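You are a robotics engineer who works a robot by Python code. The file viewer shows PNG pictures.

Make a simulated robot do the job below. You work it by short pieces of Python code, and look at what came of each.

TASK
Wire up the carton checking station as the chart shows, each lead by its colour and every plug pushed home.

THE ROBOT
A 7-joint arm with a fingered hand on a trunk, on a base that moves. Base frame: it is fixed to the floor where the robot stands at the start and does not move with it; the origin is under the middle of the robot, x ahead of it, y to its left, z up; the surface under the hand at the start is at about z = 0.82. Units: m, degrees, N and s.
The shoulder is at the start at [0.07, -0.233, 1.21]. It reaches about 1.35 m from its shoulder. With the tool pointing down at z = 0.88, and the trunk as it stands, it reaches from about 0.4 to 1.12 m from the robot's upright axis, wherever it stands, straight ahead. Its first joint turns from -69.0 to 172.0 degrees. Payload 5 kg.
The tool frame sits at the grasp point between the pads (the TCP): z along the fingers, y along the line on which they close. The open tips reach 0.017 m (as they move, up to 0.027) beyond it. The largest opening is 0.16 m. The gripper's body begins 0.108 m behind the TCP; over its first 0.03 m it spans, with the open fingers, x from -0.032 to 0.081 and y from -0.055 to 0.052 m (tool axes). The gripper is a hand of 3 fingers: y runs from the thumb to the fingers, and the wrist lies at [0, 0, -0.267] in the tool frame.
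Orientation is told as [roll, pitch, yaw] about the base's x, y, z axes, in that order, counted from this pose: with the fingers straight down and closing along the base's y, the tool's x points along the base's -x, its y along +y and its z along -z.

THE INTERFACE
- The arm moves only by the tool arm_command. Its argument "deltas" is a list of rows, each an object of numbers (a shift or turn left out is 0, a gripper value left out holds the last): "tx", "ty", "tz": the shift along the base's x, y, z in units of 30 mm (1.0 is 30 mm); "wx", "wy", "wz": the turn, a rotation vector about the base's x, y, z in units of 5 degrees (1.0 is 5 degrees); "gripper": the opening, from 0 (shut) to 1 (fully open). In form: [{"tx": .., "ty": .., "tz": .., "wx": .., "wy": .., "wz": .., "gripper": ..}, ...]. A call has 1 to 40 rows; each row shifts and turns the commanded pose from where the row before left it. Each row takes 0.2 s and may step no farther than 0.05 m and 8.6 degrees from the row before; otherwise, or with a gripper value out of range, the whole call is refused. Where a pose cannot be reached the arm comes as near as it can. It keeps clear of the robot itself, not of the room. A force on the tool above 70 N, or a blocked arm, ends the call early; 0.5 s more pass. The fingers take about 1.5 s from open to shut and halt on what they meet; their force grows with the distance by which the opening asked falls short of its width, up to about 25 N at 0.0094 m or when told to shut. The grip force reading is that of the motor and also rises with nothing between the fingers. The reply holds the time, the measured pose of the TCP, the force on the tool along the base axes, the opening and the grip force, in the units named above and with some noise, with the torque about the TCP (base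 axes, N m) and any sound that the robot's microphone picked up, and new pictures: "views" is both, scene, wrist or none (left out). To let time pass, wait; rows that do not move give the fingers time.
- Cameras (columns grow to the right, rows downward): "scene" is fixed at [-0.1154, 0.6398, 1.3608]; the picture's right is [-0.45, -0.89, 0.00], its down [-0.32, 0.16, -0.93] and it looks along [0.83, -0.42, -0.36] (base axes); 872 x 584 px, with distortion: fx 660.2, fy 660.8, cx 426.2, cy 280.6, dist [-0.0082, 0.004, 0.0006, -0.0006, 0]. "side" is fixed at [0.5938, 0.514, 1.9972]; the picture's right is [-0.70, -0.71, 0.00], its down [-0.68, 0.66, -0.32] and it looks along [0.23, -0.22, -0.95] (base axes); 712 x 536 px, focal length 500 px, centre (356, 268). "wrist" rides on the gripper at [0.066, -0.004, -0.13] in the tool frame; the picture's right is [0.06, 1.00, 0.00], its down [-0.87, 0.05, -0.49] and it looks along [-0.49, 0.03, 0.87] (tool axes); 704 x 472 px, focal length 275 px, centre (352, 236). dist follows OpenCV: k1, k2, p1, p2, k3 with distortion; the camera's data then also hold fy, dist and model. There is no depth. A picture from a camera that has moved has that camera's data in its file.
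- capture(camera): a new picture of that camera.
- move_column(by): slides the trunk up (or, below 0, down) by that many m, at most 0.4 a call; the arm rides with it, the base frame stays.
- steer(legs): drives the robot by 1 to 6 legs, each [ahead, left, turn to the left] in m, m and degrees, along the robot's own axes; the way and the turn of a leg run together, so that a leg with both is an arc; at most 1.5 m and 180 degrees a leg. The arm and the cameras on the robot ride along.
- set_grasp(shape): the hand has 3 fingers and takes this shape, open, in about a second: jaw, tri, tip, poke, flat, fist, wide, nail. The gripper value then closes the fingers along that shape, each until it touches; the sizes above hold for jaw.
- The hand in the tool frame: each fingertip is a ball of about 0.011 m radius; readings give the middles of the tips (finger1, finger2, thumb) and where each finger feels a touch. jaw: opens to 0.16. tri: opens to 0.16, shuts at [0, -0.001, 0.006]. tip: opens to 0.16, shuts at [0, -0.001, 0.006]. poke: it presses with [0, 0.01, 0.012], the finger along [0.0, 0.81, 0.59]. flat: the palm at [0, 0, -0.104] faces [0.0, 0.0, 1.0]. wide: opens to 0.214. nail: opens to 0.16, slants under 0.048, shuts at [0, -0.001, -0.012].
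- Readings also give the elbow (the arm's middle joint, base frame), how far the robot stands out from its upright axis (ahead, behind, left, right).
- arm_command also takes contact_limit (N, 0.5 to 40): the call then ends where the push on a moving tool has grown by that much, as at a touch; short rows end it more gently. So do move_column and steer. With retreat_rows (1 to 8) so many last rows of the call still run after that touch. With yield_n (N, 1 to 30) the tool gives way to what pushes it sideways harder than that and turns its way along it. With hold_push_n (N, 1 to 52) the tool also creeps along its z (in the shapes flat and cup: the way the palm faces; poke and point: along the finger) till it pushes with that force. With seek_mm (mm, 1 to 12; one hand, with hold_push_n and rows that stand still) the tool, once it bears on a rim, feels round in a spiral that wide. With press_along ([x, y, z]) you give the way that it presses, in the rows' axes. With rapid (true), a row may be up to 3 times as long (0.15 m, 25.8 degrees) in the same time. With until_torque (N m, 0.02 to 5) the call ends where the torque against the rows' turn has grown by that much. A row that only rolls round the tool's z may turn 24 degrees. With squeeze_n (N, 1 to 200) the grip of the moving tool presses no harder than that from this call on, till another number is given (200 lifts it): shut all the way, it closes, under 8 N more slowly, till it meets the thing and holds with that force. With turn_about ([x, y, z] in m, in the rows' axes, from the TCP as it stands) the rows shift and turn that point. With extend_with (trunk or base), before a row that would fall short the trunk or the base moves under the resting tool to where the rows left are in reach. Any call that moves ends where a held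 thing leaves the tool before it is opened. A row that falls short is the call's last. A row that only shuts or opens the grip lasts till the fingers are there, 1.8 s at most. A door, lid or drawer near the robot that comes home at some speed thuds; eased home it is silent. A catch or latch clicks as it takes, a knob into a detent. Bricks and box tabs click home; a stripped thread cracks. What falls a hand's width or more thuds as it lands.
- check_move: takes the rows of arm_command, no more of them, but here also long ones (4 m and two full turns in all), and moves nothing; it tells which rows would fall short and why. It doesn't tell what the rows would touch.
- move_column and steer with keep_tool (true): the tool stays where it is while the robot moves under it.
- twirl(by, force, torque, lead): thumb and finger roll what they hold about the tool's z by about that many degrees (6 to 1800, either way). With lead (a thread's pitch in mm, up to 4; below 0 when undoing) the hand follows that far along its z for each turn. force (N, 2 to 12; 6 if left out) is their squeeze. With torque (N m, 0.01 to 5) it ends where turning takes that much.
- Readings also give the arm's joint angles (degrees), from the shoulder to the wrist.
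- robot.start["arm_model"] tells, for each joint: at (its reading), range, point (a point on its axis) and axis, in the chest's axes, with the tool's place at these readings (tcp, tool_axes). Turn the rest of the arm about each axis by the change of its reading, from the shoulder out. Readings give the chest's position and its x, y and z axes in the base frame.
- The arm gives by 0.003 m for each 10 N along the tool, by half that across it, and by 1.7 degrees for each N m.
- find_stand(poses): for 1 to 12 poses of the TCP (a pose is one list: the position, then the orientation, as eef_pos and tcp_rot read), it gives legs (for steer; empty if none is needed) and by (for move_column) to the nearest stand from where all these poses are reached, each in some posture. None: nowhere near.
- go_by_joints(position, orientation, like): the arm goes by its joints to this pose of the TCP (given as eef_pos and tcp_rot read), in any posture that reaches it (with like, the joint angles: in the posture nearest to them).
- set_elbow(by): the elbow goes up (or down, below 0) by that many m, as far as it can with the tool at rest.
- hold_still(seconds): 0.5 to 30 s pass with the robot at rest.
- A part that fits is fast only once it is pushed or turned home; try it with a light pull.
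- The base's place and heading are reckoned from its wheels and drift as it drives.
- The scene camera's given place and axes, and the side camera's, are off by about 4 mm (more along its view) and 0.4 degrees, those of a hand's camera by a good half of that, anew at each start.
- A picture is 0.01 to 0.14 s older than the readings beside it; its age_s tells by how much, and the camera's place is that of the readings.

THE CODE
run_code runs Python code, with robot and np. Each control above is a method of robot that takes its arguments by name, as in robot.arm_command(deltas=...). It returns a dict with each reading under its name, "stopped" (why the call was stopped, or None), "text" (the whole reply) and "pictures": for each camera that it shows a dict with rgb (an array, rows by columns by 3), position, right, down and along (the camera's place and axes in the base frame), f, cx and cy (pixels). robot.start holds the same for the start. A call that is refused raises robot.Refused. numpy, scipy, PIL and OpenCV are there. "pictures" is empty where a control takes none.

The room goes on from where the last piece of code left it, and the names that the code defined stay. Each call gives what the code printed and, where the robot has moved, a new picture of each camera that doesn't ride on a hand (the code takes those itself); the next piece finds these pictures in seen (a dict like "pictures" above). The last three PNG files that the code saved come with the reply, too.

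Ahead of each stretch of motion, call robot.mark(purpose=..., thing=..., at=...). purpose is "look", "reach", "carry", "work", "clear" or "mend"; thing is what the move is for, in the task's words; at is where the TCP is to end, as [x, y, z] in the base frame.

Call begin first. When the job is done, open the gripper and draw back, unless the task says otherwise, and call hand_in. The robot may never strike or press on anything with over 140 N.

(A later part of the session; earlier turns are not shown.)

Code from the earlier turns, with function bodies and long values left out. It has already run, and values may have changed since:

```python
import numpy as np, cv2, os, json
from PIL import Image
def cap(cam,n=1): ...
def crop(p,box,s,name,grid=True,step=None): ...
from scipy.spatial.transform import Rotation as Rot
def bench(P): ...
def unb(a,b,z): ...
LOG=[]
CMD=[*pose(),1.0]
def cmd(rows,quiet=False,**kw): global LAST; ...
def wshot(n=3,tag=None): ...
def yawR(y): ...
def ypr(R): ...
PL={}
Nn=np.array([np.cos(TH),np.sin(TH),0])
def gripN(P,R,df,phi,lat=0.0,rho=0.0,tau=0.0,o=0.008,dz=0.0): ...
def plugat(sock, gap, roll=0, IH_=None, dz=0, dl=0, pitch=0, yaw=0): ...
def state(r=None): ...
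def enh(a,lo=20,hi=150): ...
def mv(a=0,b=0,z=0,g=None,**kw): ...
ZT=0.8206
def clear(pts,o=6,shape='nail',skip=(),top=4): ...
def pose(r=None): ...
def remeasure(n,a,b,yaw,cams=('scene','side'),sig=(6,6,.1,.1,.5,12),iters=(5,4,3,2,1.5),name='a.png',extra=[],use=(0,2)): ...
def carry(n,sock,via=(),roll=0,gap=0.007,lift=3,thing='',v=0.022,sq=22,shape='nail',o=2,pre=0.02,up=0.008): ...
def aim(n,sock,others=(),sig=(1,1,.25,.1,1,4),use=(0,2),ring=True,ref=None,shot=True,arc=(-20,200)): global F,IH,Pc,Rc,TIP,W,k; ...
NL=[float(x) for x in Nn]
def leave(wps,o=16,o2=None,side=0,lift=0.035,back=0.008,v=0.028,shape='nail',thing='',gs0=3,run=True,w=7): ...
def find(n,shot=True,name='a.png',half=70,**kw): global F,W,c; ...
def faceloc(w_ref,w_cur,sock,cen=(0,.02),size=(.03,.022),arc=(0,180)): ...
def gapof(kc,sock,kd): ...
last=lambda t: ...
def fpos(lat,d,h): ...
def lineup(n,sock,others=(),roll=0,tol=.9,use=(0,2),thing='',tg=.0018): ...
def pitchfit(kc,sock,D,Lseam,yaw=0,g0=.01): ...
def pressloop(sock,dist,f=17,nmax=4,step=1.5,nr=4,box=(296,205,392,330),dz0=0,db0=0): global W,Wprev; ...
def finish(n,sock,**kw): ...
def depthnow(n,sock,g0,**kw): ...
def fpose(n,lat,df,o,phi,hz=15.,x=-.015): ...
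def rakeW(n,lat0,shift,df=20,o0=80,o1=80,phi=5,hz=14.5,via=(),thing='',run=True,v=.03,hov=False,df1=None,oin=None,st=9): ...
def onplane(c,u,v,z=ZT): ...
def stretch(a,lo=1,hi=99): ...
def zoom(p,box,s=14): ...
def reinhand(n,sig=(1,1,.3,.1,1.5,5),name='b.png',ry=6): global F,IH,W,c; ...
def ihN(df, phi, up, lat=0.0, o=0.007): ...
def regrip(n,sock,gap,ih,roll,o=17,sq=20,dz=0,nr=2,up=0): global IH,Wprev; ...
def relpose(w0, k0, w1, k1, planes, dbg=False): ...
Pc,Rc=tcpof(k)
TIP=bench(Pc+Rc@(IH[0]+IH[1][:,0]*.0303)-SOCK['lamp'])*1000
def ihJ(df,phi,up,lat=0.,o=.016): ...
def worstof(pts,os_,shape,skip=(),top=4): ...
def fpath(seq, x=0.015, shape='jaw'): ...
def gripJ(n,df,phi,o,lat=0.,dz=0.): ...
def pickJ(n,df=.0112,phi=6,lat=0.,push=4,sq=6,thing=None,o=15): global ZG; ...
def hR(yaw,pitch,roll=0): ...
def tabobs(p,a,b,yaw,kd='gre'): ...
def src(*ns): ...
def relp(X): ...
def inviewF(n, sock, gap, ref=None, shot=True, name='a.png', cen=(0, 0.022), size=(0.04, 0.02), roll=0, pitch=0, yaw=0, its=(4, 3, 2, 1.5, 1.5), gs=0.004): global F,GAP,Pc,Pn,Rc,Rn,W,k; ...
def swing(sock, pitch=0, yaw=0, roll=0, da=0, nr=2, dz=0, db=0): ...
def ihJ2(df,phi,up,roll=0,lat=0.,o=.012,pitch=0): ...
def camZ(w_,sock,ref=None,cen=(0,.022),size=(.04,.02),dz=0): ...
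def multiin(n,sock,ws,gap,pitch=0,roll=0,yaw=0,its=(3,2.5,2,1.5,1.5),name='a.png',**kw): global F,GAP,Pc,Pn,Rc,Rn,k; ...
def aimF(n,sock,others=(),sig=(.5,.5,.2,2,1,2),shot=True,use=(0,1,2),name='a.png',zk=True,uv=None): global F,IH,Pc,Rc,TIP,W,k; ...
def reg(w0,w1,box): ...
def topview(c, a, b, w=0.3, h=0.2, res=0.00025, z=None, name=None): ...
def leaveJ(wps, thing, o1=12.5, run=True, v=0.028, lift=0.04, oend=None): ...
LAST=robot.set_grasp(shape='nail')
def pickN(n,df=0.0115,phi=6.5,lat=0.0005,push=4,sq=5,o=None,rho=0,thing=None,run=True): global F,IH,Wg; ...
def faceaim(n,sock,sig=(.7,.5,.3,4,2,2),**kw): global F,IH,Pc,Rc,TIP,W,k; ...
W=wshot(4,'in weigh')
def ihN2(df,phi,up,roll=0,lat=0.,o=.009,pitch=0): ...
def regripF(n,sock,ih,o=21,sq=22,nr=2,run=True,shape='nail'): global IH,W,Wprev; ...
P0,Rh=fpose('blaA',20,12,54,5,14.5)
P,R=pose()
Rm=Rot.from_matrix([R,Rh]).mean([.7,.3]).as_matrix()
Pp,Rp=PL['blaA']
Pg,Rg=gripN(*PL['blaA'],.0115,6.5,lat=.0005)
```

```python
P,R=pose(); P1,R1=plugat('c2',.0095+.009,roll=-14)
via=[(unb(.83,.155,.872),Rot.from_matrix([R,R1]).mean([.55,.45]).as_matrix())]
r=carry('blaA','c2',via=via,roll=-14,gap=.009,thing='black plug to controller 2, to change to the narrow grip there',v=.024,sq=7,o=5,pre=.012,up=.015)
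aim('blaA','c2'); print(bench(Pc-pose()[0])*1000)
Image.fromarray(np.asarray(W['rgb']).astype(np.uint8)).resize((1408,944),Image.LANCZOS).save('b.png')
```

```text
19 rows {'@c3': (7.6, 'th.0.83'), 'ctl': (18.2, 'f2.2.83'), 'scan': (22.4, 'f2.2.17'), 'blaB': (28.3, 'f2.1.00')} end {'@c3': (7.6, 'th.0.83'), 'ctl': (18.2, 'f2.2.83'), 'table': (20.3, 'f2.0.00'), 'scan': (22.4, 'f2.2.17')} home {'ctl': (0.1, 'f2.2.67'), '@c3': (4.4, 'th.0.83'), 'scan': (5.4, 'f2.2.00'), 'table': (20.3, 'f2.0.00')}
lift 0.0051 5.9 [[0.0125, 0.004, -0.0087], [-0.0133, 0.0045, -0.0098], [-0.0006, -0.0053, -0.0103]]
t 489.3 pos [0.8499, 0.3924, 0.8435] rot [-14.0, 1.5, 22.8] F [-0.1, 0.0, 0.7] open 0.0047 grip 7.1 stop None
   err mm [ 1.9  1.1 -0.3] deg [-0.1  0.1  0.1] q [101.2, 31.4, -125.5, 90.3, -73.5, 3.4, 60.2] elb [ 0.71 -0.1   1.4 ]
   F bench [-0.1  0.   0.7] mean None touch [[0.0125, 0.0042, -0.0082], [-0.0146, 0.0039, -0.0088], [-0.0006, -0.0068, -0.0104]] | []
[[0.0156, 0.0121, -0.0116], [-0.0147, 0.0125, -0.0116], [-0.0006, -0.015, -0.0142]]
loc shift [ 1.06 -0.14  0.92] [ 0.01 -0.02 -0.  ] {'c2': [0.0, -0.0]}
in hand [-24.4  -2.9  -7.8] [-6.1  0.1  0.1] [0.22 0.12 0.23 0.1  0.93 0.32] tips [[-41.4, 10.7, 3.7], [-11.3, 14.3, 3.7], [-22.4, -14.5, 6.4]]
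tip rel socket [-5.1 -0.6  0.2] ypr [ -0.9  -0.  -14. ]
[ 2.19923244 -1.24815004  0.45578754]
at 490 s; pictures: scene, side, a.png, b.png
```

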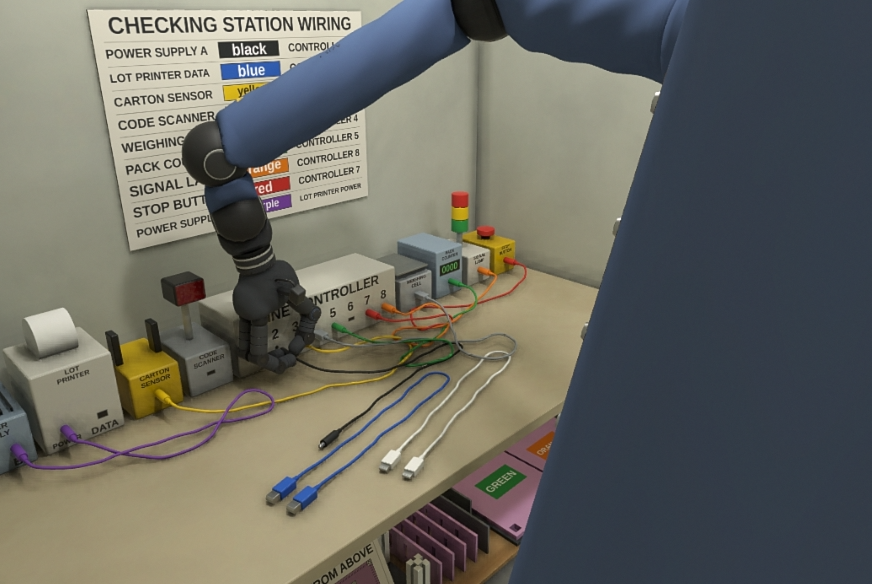

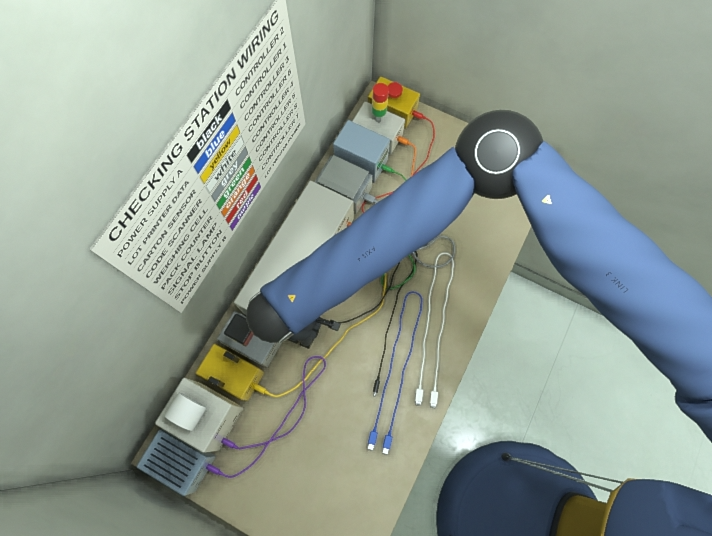

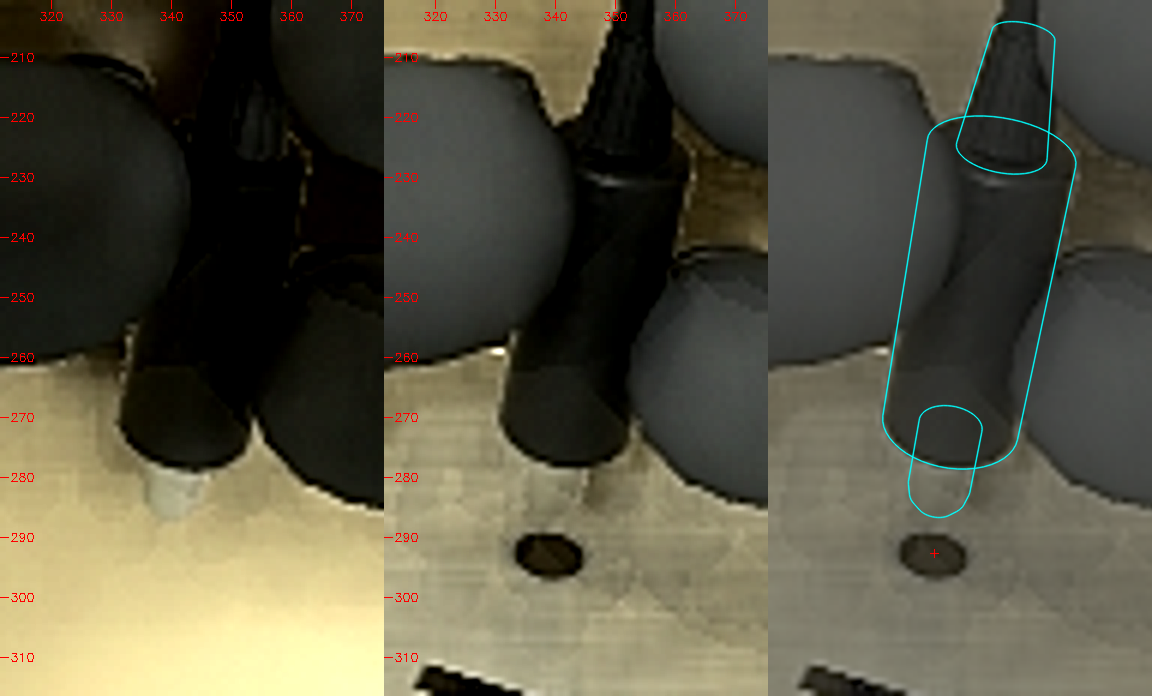

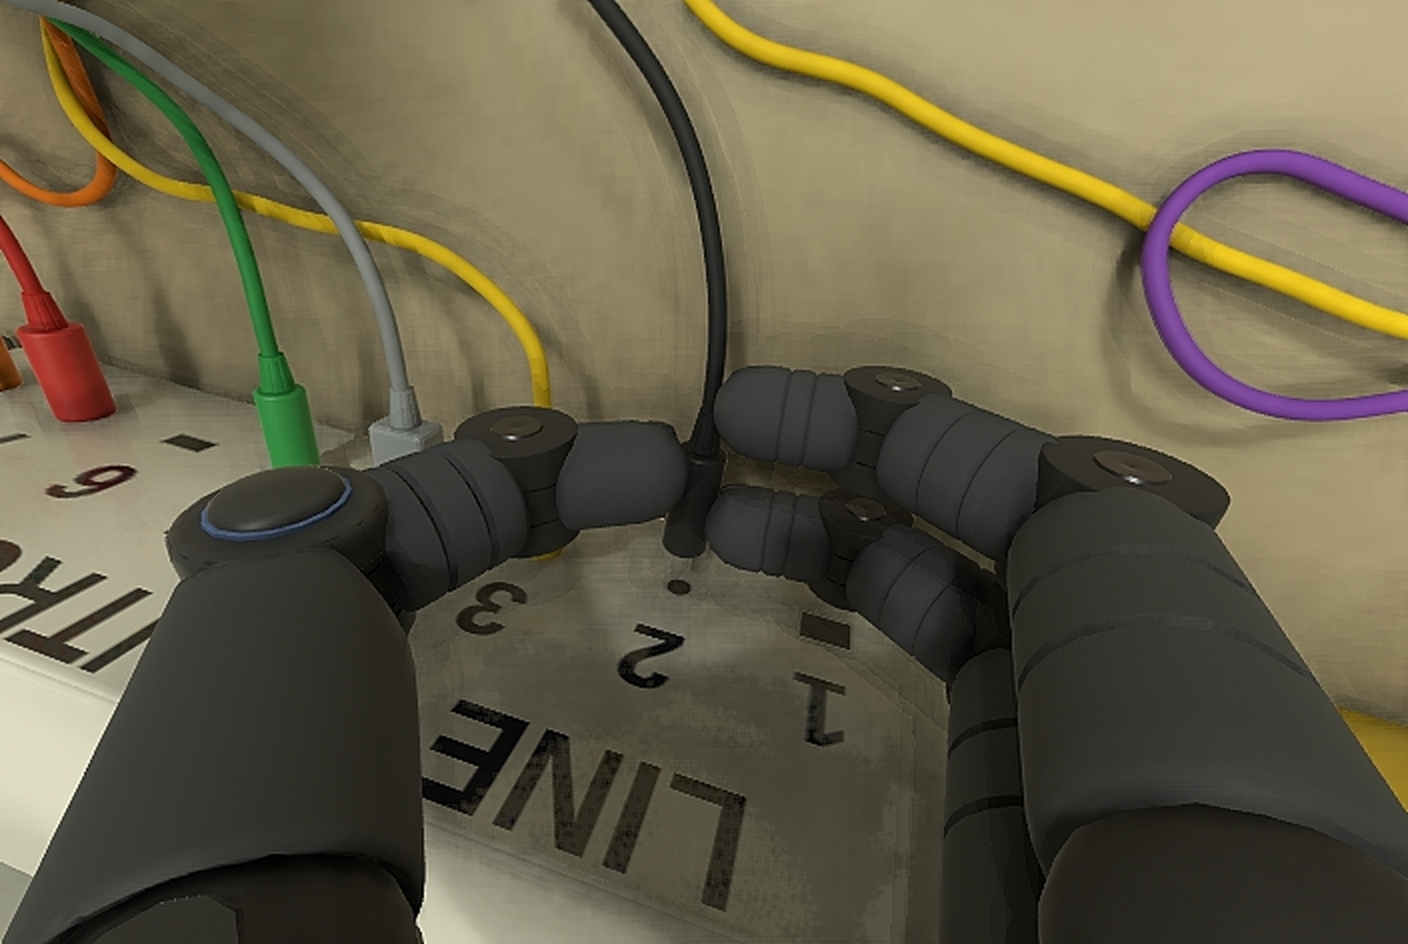

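```python
aim('blaA','c2',others=('c1',),shot=False); print(bench(Pc-pose()[0])*1000)
ok=lineup('blaA','c2',others=(),roll=-14,thing='black plug part-way into controller 2, to change grip',tg=.002); print(ok,bench(Pc-pose()[0])*1000)
```

```text
loc shift [ 1.08 -0.17  0.88] [-0.01 -0.03  0.02] {'c2': [0.0, -0.0], 'c1': [-0.1, 0.6]}
in hand [-24.4  -3.   -7.7] [-6.2  0.3  0.1] [0.22 0.13 0.23 0.1  0.93 0.33] tips [[-41.4, 10.6, 3.6], [-11.4, 14.3, 3.8], [-22.4, -14.5, 6.4]]
tip rel socket [-5.  -0.7  0. ] ypr [ -1.    0.2 -14.1]
[ 2.21779748 -1.27272484  0.42356832]
F [-0.7 -0.9 -0.1]
loc shift [0.6 0.1 0.5] [ 0.   -0.01  0.  ] {'c2': [0.0, -0.0]}
in hand [-24.5  -3.   -7.7] [-6.2  0.5  0.1] [0.2  0.13 0.22 0.1  0.91 0.33] tips [[-41.5, 10.7, 3.6], [-11.4, 14.3, 3.8], [-22.5, -14.5, 6.3]]
tip rel socket [-3.2 -0.2 -0.2] ypr [ -0.5   0.5 -14. ]
True [ 2.52493124 -1.02511305  1.11035771]
at 490 s; pictures: scene, side, a.png
```

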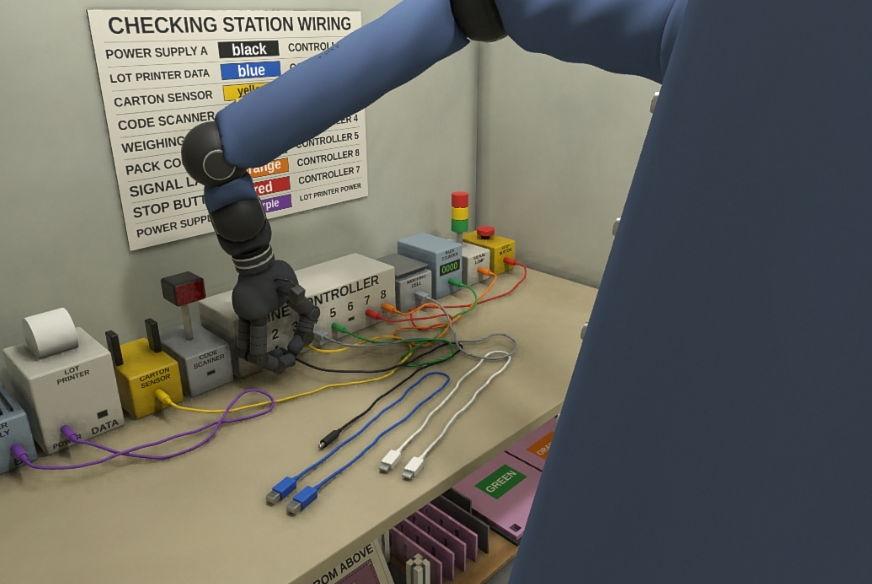

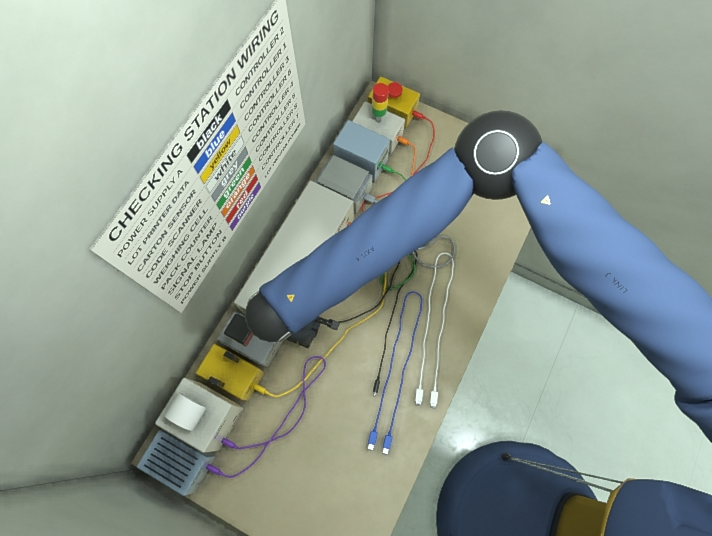

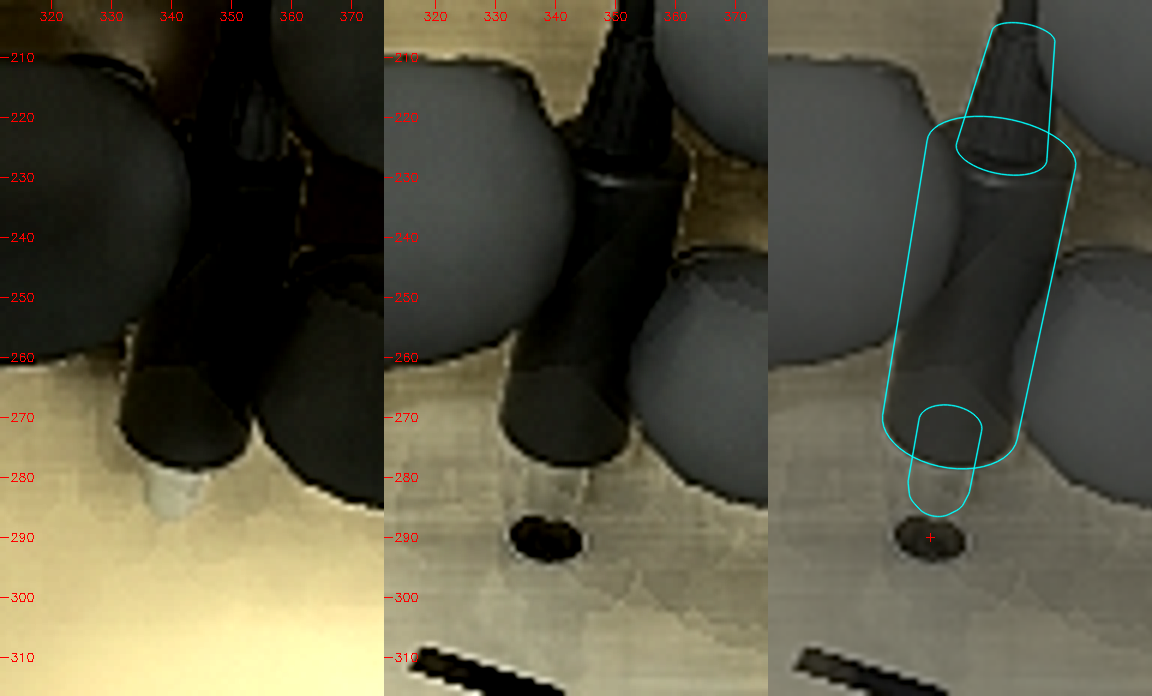

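```python
TIP0=TIP.copy(); Ps=pose()[0]; CMD[0],CMD[1]=pose(); Wprev=W
r=cmd([mv(1.3,.2,.5)]+[mv(1.3)]*5,contact_limit=3.5); state(); d=bench(pose()[0]-Ps)*1000; print('moved',d.round(1),'depth',round(d[0]+TIP[0],1))
W=wshot(4,'feed c2'); Image.fromarray(np.hstack([zoom(p,(310,205,380,320),8) for p in(Wprev,W)])).save('b.png')
multiin('blaA','c2',[W],.0095-max(0,d[0]+TIP[0])/1000,roll=-14,its=(2.5,2,1.5,1.5),cen=(0,.022),size=(.03,.022))
```

```text
t 492.0 pos [0.8567, 0.3946, 0.8441] rot [-14.0, 1.6, 23.3] F [-1.0, 0.0, 0.3] open 0.004 grip 7.5 stop stopped in row 6: the force on the tool changed by as much as was asked; the commanded pose now lies on the row's line, as far along as the tool got
   err mm [-2.1 -0.2  0.8] deg [0. 0. 0.] q [101.0, 31.1, -125.3, 89.3, -73.4, 3.5, 58.9] elb [ 0.71 -0.1   1.4 ]
   F bench [-1.   0.3  0.3] mean None touch [[0.0121, 0.0037, -0.0028], [-0.0153, 0.0044, -0.0089], [-0.0047, -0.006, -0.0045]] | []
moved [ 5.7 -0.   1.3] depth 2.5
gap 8.9(0.6) yaw 0.7(0.6) pitch -1.9(2.9) roll -13.9(2.0) off 0.0 -0.1 cam-arm [[1.6, -1.2, 0.0]]
   balls [[-39.1, 9.6, 6.3], [-10.1, 14.2, 4.7], [-22.1, -14.0, 7.4]] touch [[-36.2, 2.8, -3.1], [-8.8, 6.2, 2.0], [-18.5, -5.2, -2.0]]
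at 492 s; pictures: scene, side, b.png, a.png
```

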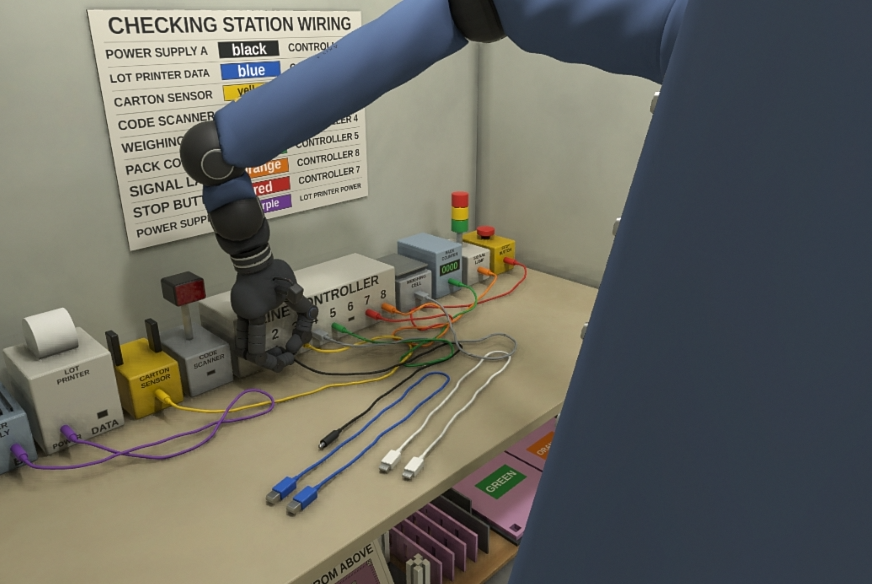

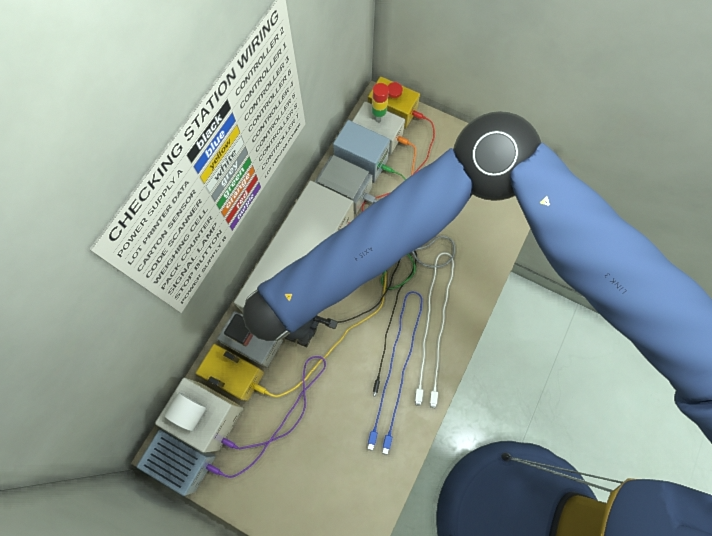

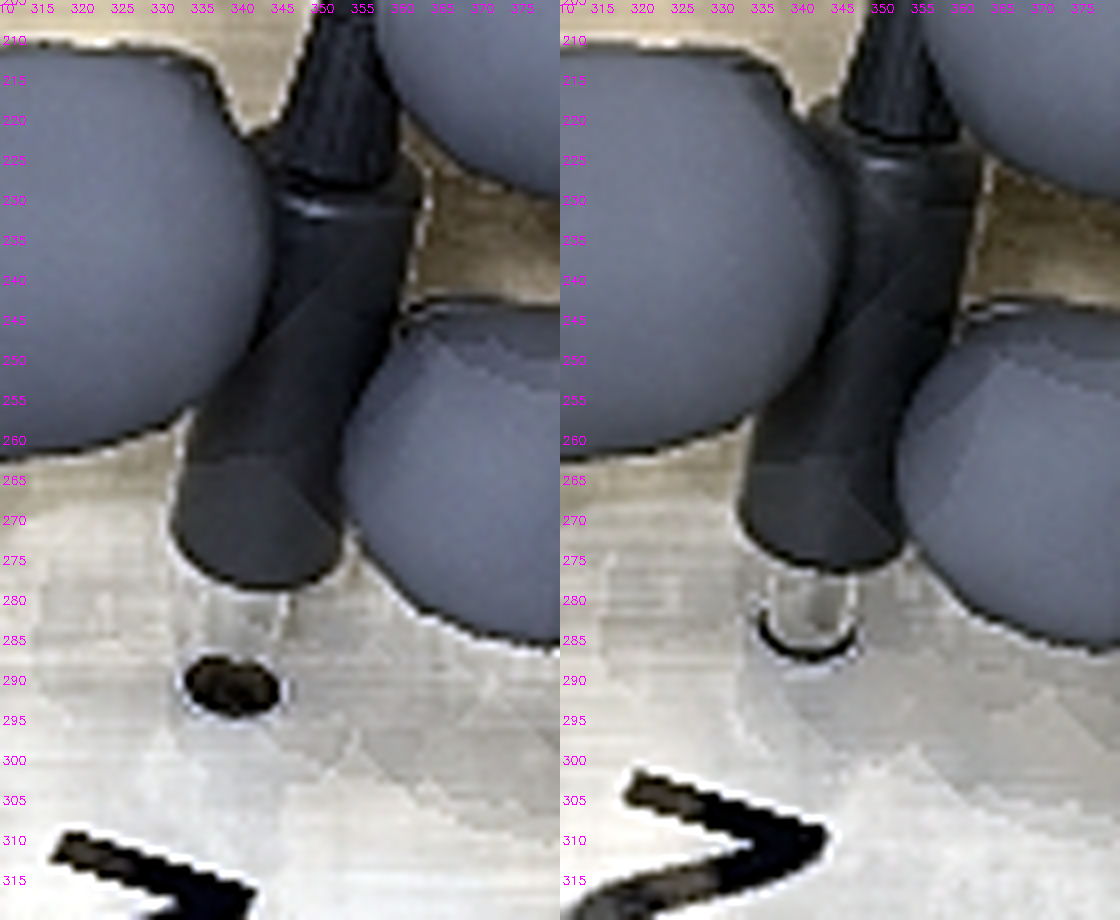

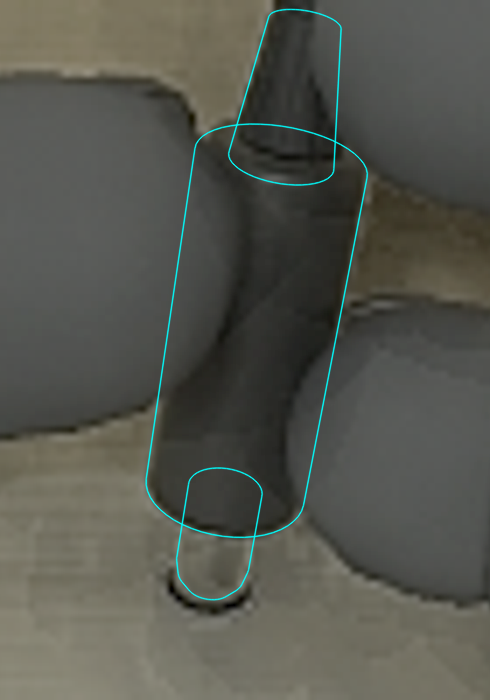

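```python
for i in (32,44):
    Pe=np.array(LOG[i][2]['eef_pos']); print('---',i)
    for j in range(i-11,i+2):
        r_,kw,res=LOG[j]; d=bench(np.array(res['eef_pos'])-Pe)*1000
        if abs(d[0])<30 and abs(d[1])<15: print('  ',j,d.round(1),res['tcp_rot'],bench(np.array(res['wrist_force'],float)).round(1),round(res['opening']*1000,1),res['finger_force'],{k_:v for k_,v in kw.items() if k_!='press_along'},'STOP' if res['stopped'] else '',[t and round(t[2]*1000,1) for t in res.get('touch') or []])
multiin('blaA','c2',[W],.008,roll=-14,pitch=-9,its=(2,1.5,1.5),cen=(0,.022),size=(.03,.022))
Image.fromarray(np.hstack([enh(crop(p,(320,190,380,300),9,None),10,110) for p in(Wprev,W)])).save('b.png')
```

```text
--- 32
   21 [2.7 1.2 2.9] [0.0, -0.4, 25.8] [0.2 0.4 0.7] 4.2 9.2 {'contact_limit': 4} STOP [-4.2, -8.6, -7.6]
   22 [11.5  0.8  4.9] [0.0, -0.3, 26.2] [-2.6 -2.2  1.1] 3.9 9.0 {'contact_limit': 8} STOP [-3.2, -7.7, -5.5]
   23 [1.6 0.8 3.6] [0.0, -0.3, 26.2] [0.2 0.4 0.3] 10.0 0.0 {}  []
   24 [1.4 0.8 3.5] [0.0, -0.3, 26.2] [-0.7 -0.7  1.2] 2.1 5.3 {'squeeze_n': 25}  [-6.1, -8.1, -8.6]
   25 [1.3 0.9 3.4] [0.0, -0.3, 26.2] [0.2 0.3 0.8] 2.1 5.0 {}  [-6.6, -7.7, -8.1]
   26 [1.3 0.9 3.4] [0.0, -0.3, 26.2] [ 0.6 -0.4  1.1] 2.1 5.3 {'squeeze_n': 20}  [-5.6, -8.3, -7.6]
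   27 [-9.4  1.4 -2.5] [0.0, -0.3, 26.2] [ 0.1 -0.  -0.6] 1.2 3.5 {'squeeze_n': 8}  [None, -10.7, -11.2]
   28 [-6.3  2.7 -2.7] [0.2, -0.4, 26.2] [-5.1 -0.5  0.1] 0.1 7.9 {'contact_limit': 20} STOP [None, -12.4, -11.6]
   29 [-5.7  0.  -2.8] [0.0, -0.4, 26.3] [-14.8  -0.2  -0.1] 0.1 8.6 {'hold_push_n': 15}  [None, -11.2, -12.6]
   30 [-3.8  2.2 -4.1] [0.1, -0.5, 26.3] [-26.4  -0.2   1.1] 0.1 14.0 {'hold_push_n': 27, 'squeeze_n': 14}  [None, -10.9, -11.7]
   31 [-5.1 -0.9  0.6] [0.1, -0.3, 26.5] [-9.2  0.8 -1.2] 0.1 9.9 {'hold_push_n': 12, 'squeeze_n': 10}  [None, -10.1, -11.8]
   32 [0. 0. 0.] [0.2, -0.2, 26.4] [-17.4   0.2   0.5] 0.1 10.0 {'hold_push_n': 16}  [None, -10.6, -11.5]
   33 [-2.6 -1.5  0.1] [0.2, -0.2, 26.4] [-0.2  1.3 -0.9] 0.1 2.9 {'squeeze_n': 5}  [None, -9.6, -10.9]
--- 44
   40 [-13.    2.6  -1.5] [-4.1, 0.3, 25.1] [ 0.1 -0.3 -0.5] 1.2 15.6 {}  [-6.4, -7.9, -8.6]
   41 [-11.1  -0.8  -1.1] [-3.9, 2.2, 24.0] [-0.3 -0.3 -0.5] 1.1 15.7 {}  [-7.1, -7.5, -8.2]
   42 [-7.1 -1.1 -1.1] [-3.9, 2.1, 24.1] [-0.3  0.1  0.7] 0.7 22.0 {'contact_limit': 5} STOP [-4.0, -9.2, -7.5]
   43 [-4.9 -1.2  0.1] [-3.9, 2.3, 24.4] [-11.3   0.3   0.8] 0.1 22.4 {'hold_push_n': 16, 'seek_mm': 1.5}  [-5.0, -8.0, -5.5]
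   44 [0. 0. 0.] [-3.9, 2.3, 24.3] [-17.7   0.4   1.7] 0.1 21.6 {'hold_push_n': 17}  [-3.8, -8.7, -5.9]
   45 [ 0.2 -2.8 -1.3] [-3.8, 2.2, 24.0] [ 0.1 -0.6  0. ] 16.0 0.1 {'squeeze_n': 5}  []
gap 8.3(0.5) yaw 1.4(0.6) pitch -5.4(2.9) roll -14.0(2.0) off 0.1 -0.0 cam-arm [[1.6, -1.2, 0.0]]
   balls [[-39.3, 9.3, 9.2], [-10.5, 14.1, 5.8], [-22.1, -14.2, 9.2]] touch [[-37.0, 2.6, -0.3], [-9.3, 6.0, 3.0], [-19.2, -5.4, -0.4]]
at 492 s; pictures: a.png, b.png
```

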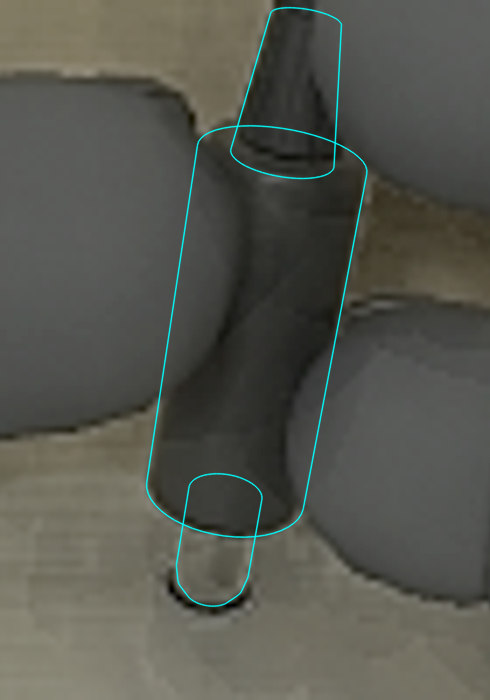

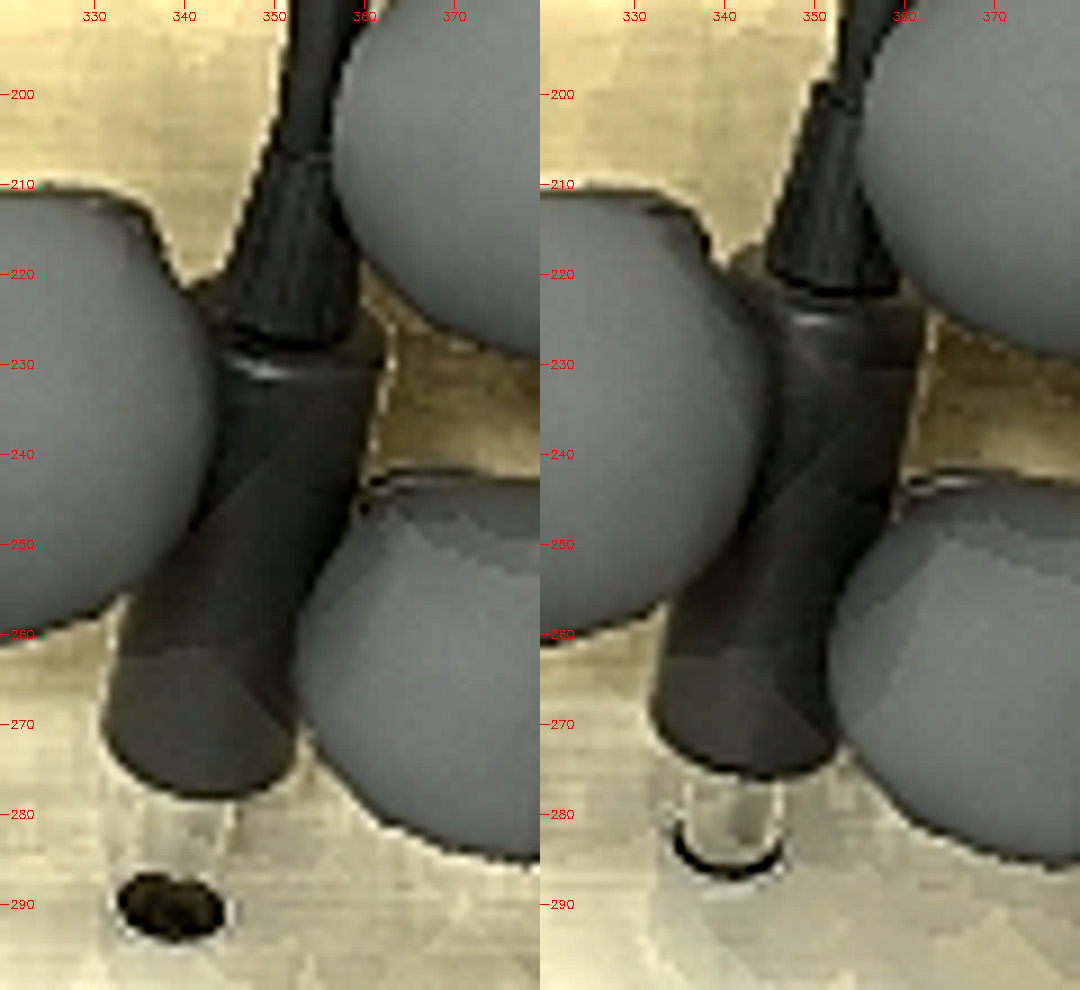

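```python
rr,pts=swing('c2',pitch=6.5,yaw=-1.5,da=.4); print(bench(pts[-1][0]-Pc)*1000,clear([(pts[-1][0]+Nn*.004,pts[-1][1])],o=4))
CMD[0],CMD[1]=pose(); Wprev=W
r=cmd(rr,squeeze_n=14); state(); Ps=pose()[0]
W=wshot(4,'in c2'); multiin('blaA','c2',[W],.008,roll=-14,pitch=0,its=(2,1.5,1.5),cen=(0,.022),size=(.03,.022))
Image.fromarray(np.hstack([enh(crop(p,(320,190,380,300),9,None),10,110) for p in(Wprev,W)])).save('b.png')
```

```text
[-0.25866759  0.87179318  3.7442095 ] {'ctl': (-5.4, 'f2.2.67'), 'scan': (4.0, 'f2.2.17'), '@c3': (8.0, 'th.0.67'), 'table': (22.8, 'f2.0.00')}
t 492.8 pos [0.8565, 0.3963, 0.8468] rot [-13.5, 7.8, 22.0] F [-2.7, -0.9, 0.8] open 0.0021 grip 14.4 stop None
   err mm [ 0.6  0.8 -1. ] deg [-0.  -0.3  0.2] q [100.1, 29.0, -125.1, 83.6, -76.7, 10.7, 55.0] elb [ 0.72 -0.08  1.39]
   F bench [-2.8 -0.   0.8] mean None touch [[0.0128, 0.0038, -0.0014], [-0.0132, 0.0036, -0.0078], [-0.0041, -0.0064, -0.0048]] | []
gap 7.9(0.5) yaw 0.2(0.7) pitch 0.8(2.8) roll -14.0(2.0) off 0.1 -0.0 cam-arm [[1.5, -1.7, 0.0]]
   balls [[-39.4, 10.9, 7.8], [-10.0, 13.7, 5.4], [-22.0, -13.4, 8.1]] touch [[-37.4, 3.4, -2.4], [-10.9, 5.7, 1.4], [-19.3, -5.2, -0.8]]
at 493 s; pictures: scene, side, a.png, b.png
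```

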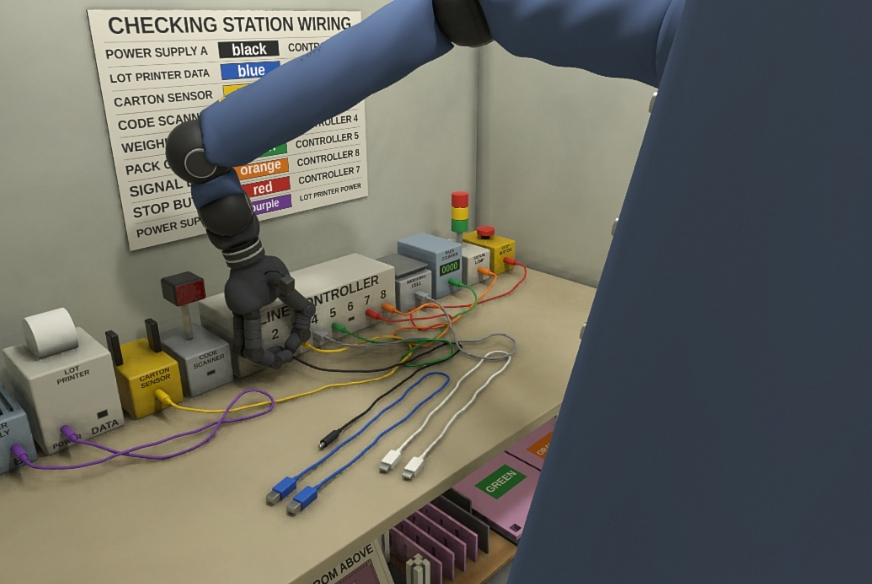

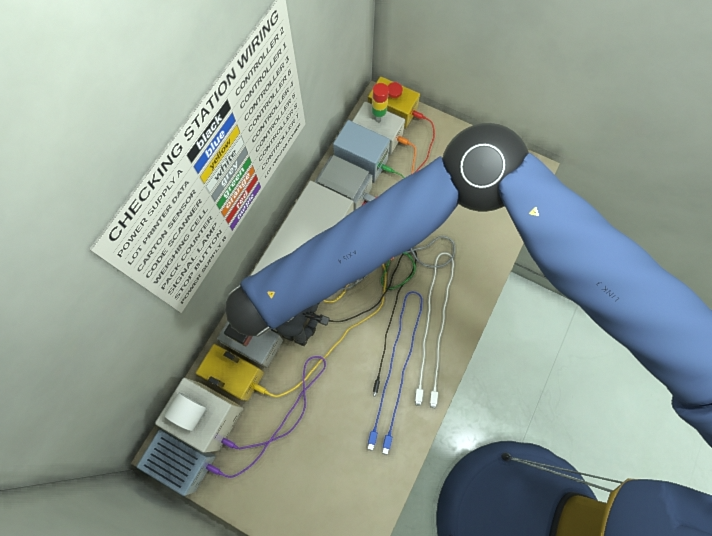

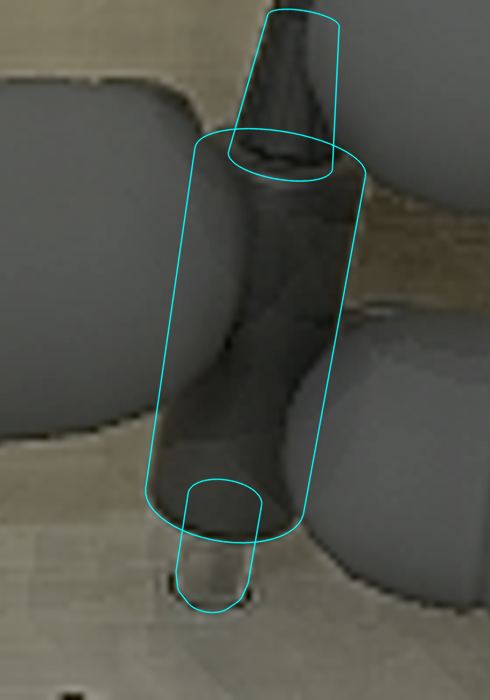

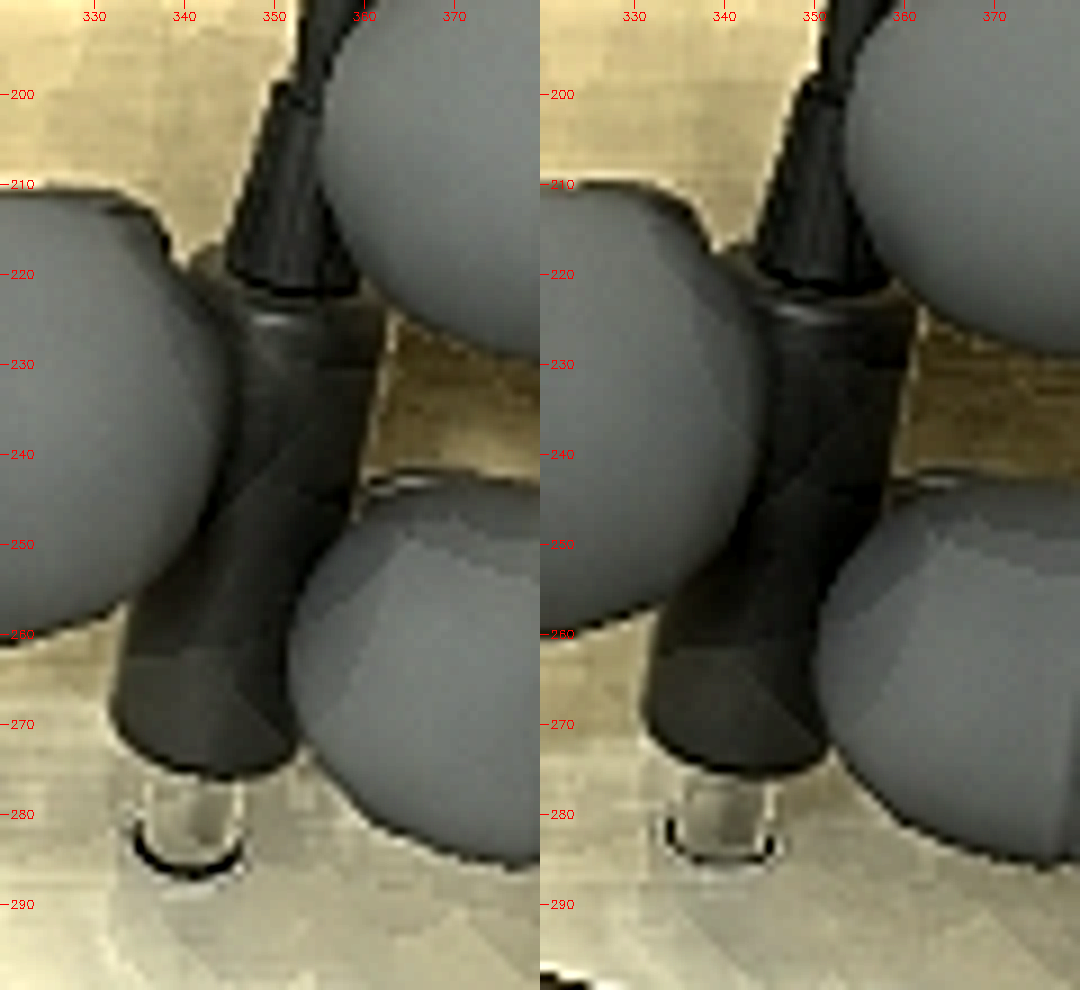

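```python
pc=cap('scene',6)
Image.fromarray(pc['rgb'][260:390,195:345]).resize((1200,1040),Image.LANCZOS).save('a.png')
Image.fromarray(enh(crop(W,(400,280,620,472),5,None),5,140)).save('b.png')
print(clear([(Pc,Rc)],o=2),LAST['ft_torque'],bench(np.array(LAST['ft_torque'])))
for p_,y_ in((-2,0),(-2.5,1.5),(-3.5,1.5),(-3,2.5)):
    rr,pts=swing('c2',pitch=p_,yaw=y_,da=2.6); print(p_,y_,clear(pts[-1:],o=2))
```

```text
{'ctl': (-1.9, 'f2.2.83'), 'scan': (7.1, 'f2.2.17'), '@c3': (7.6, 'th.0.83'), 'table': (22.0, 'f2.0.00')} [0.03, -0.16, 0.12] [-0.02037098 -0.16150859  0.12      ]
-2 0 {'ctl': (-1.9, 'f2.2.83'), 'scan': (6.2, 'f2.2.17'), '@c3': (6.8, 'th.0.83'), 'table': (21.4, 'f2.0.00')}
-2.5 1.5 {'ctl': (0.2, 'f2.2.83'), '@c3': (6.2, 'th.0.83'), 'scan': (8.3, 'f2.2.17'), 'table': (21.2, 'f2.0.00')}
-3.5 1.5 {'ctl': (1.4, 'f2.2.83'), '@c3': (5.8, 'th.0.83'), 'scan': (8.9, 'f2.2.17'), 'table': (20.9, 'f2.0.00')}
-3 2.5 {'ctl': (1.9, 'f2.2.83'), '@c3': (5.8, 'th.0.83'), 'scan': (9.8, 'f2.2.17'), 'table': (21.1, 'f2.0.00')}
at 493 s; pictures: a.png, b.png
```

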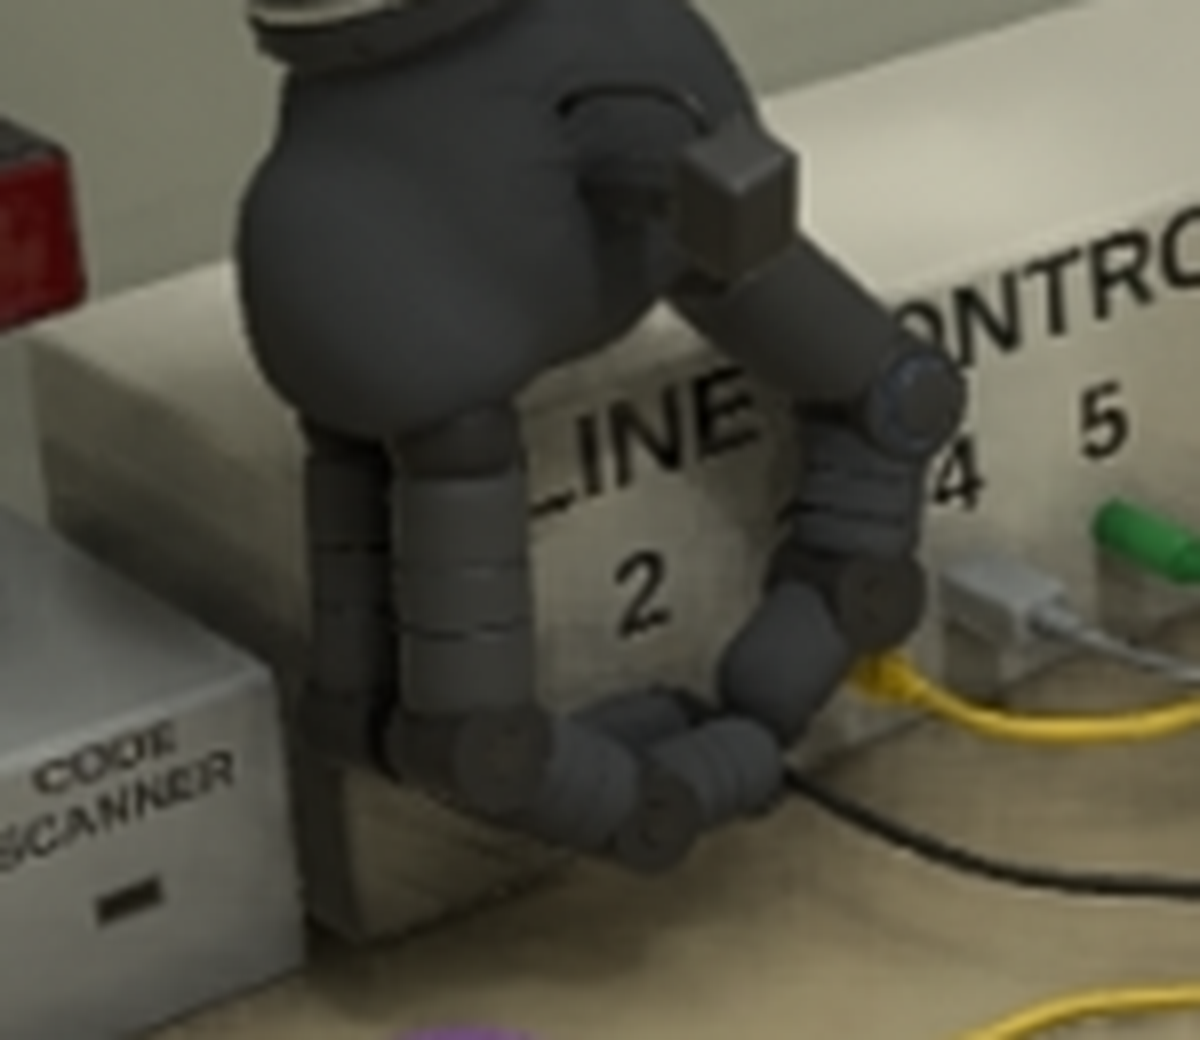

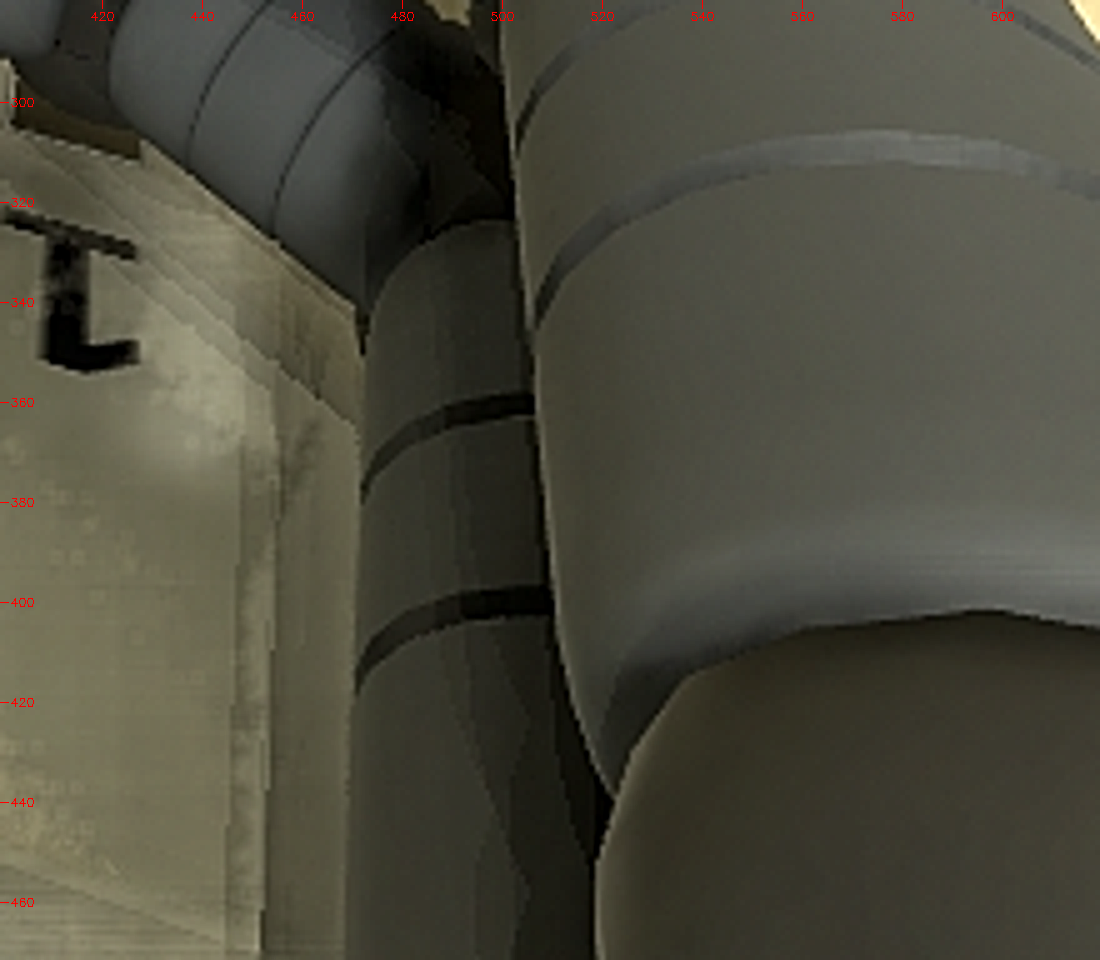

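```python
rr,pts=swing('c2',pitch=-3.8,yaw=2.5,da=.3,nr=1); print(clear([(pts[-1][0]+Nn*.0028,pts[-1][1])],o=2))
CMD[0],CMD[1]=pose(); Wprev=W
r=cmd(rr); state(); Ps=pose()[0]; print(bench(np.array(r['ft_torque'])).round(2))
r=cmd([mv(1.2),mv(1.3),mv(1.3),{},{}],hold_push_n=9,press_along=NL,squeeze_n=17); state(); print('moved',(bench(pose()[0]-Ps)*1000).round(1),bench(np.array(r['ft_torque'])).round(2))
W=wshot(4,'in c2'); multiin('blaA','c2',[W],.0055,roll=-14,pitch=-3,yaw=2,its=(2.5,2,1.5,1.5),cen=(0,.022),size=(.03,.022))
Image.fromarray(np.hstack([enh(crop(p,(320,190,380,300),9,None),10,110) for p in(Wprev,W)])).save('b.png')
```

```text
{'ctl': (2.4, 'f2.2.83'), '@c3': (5.4, 'th.0.83'), 'scan': (9.9, 'f2.2.17'), 'table': (20.8, 'f2.0.00')}
t 493.5 pos [0.8574, 0.3953, 0.8454] rot [-13.6, 3.9, 24.7] F [0.0, -2.1, -0.2] open 0.0018 grip 13.6 stop None
   err mm [-0.2  0.2  0.7] deg [ 0.2 -0.   0.2] q [100.7, 30.6, -125.1, 87.4, -74.5, 6.0, 55.9] elb [ 0.71 -0.1   1.4 ]
   F bench [-0.6 -2.  -0.2] mean None touch [[0.0129, 0.0034, -0.002], [-0.0128, 0.0035, -0.0059], [-0.0036, -0.0058, -0.0044]] | []
[ 0.04 -0.01 -0.02]
t 494.6 pos [0.8594, 0.3949, 0.8462] rot [-13.6, 4.0, 24.7] F [-8.0, -4.2, 1.0] open 0.0016 grip 17.2 stop None
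   err mm [-2.2 -0.8  1.5] deg [0.2 0.1 0.2] q [100.5, 30.3, -125.1, 86.6, -74.5, 6.2, 55.3] elb [ 0.71 -0.09  1.4 ]
   F bench [-8.9 -1.6  1. ] mean [-8.39, -4.38, 1.0] touch [[0.0126, 0.0028, -0.0017], [-0.0136, 0.0029, -0.0079], [-0.0038, -0.006, -0.0048]] | []
moved [ 1.8 -1.   0.8] [ 0.02 -0.06 -0.05]
gap 5.4(0.5) yaw 2.5(0.7) pitch -1.3(3.1) roll -14.0(2.0) off 0.0 0.0 cam-arm [[1.9, -0.5, 0.0]]
   balls [[-39.0, 10.1, 8.9], [-10.2, 13.7, 6.4], [-22.5, -13.7, 9.1]] touch [[-37.0, 2.4, -1.9], [-10.6, 5.0, 2.4], [-19.7, -4.8, -0.1]]
at 495 s; pictures: scene, side, a.png, b.png
```

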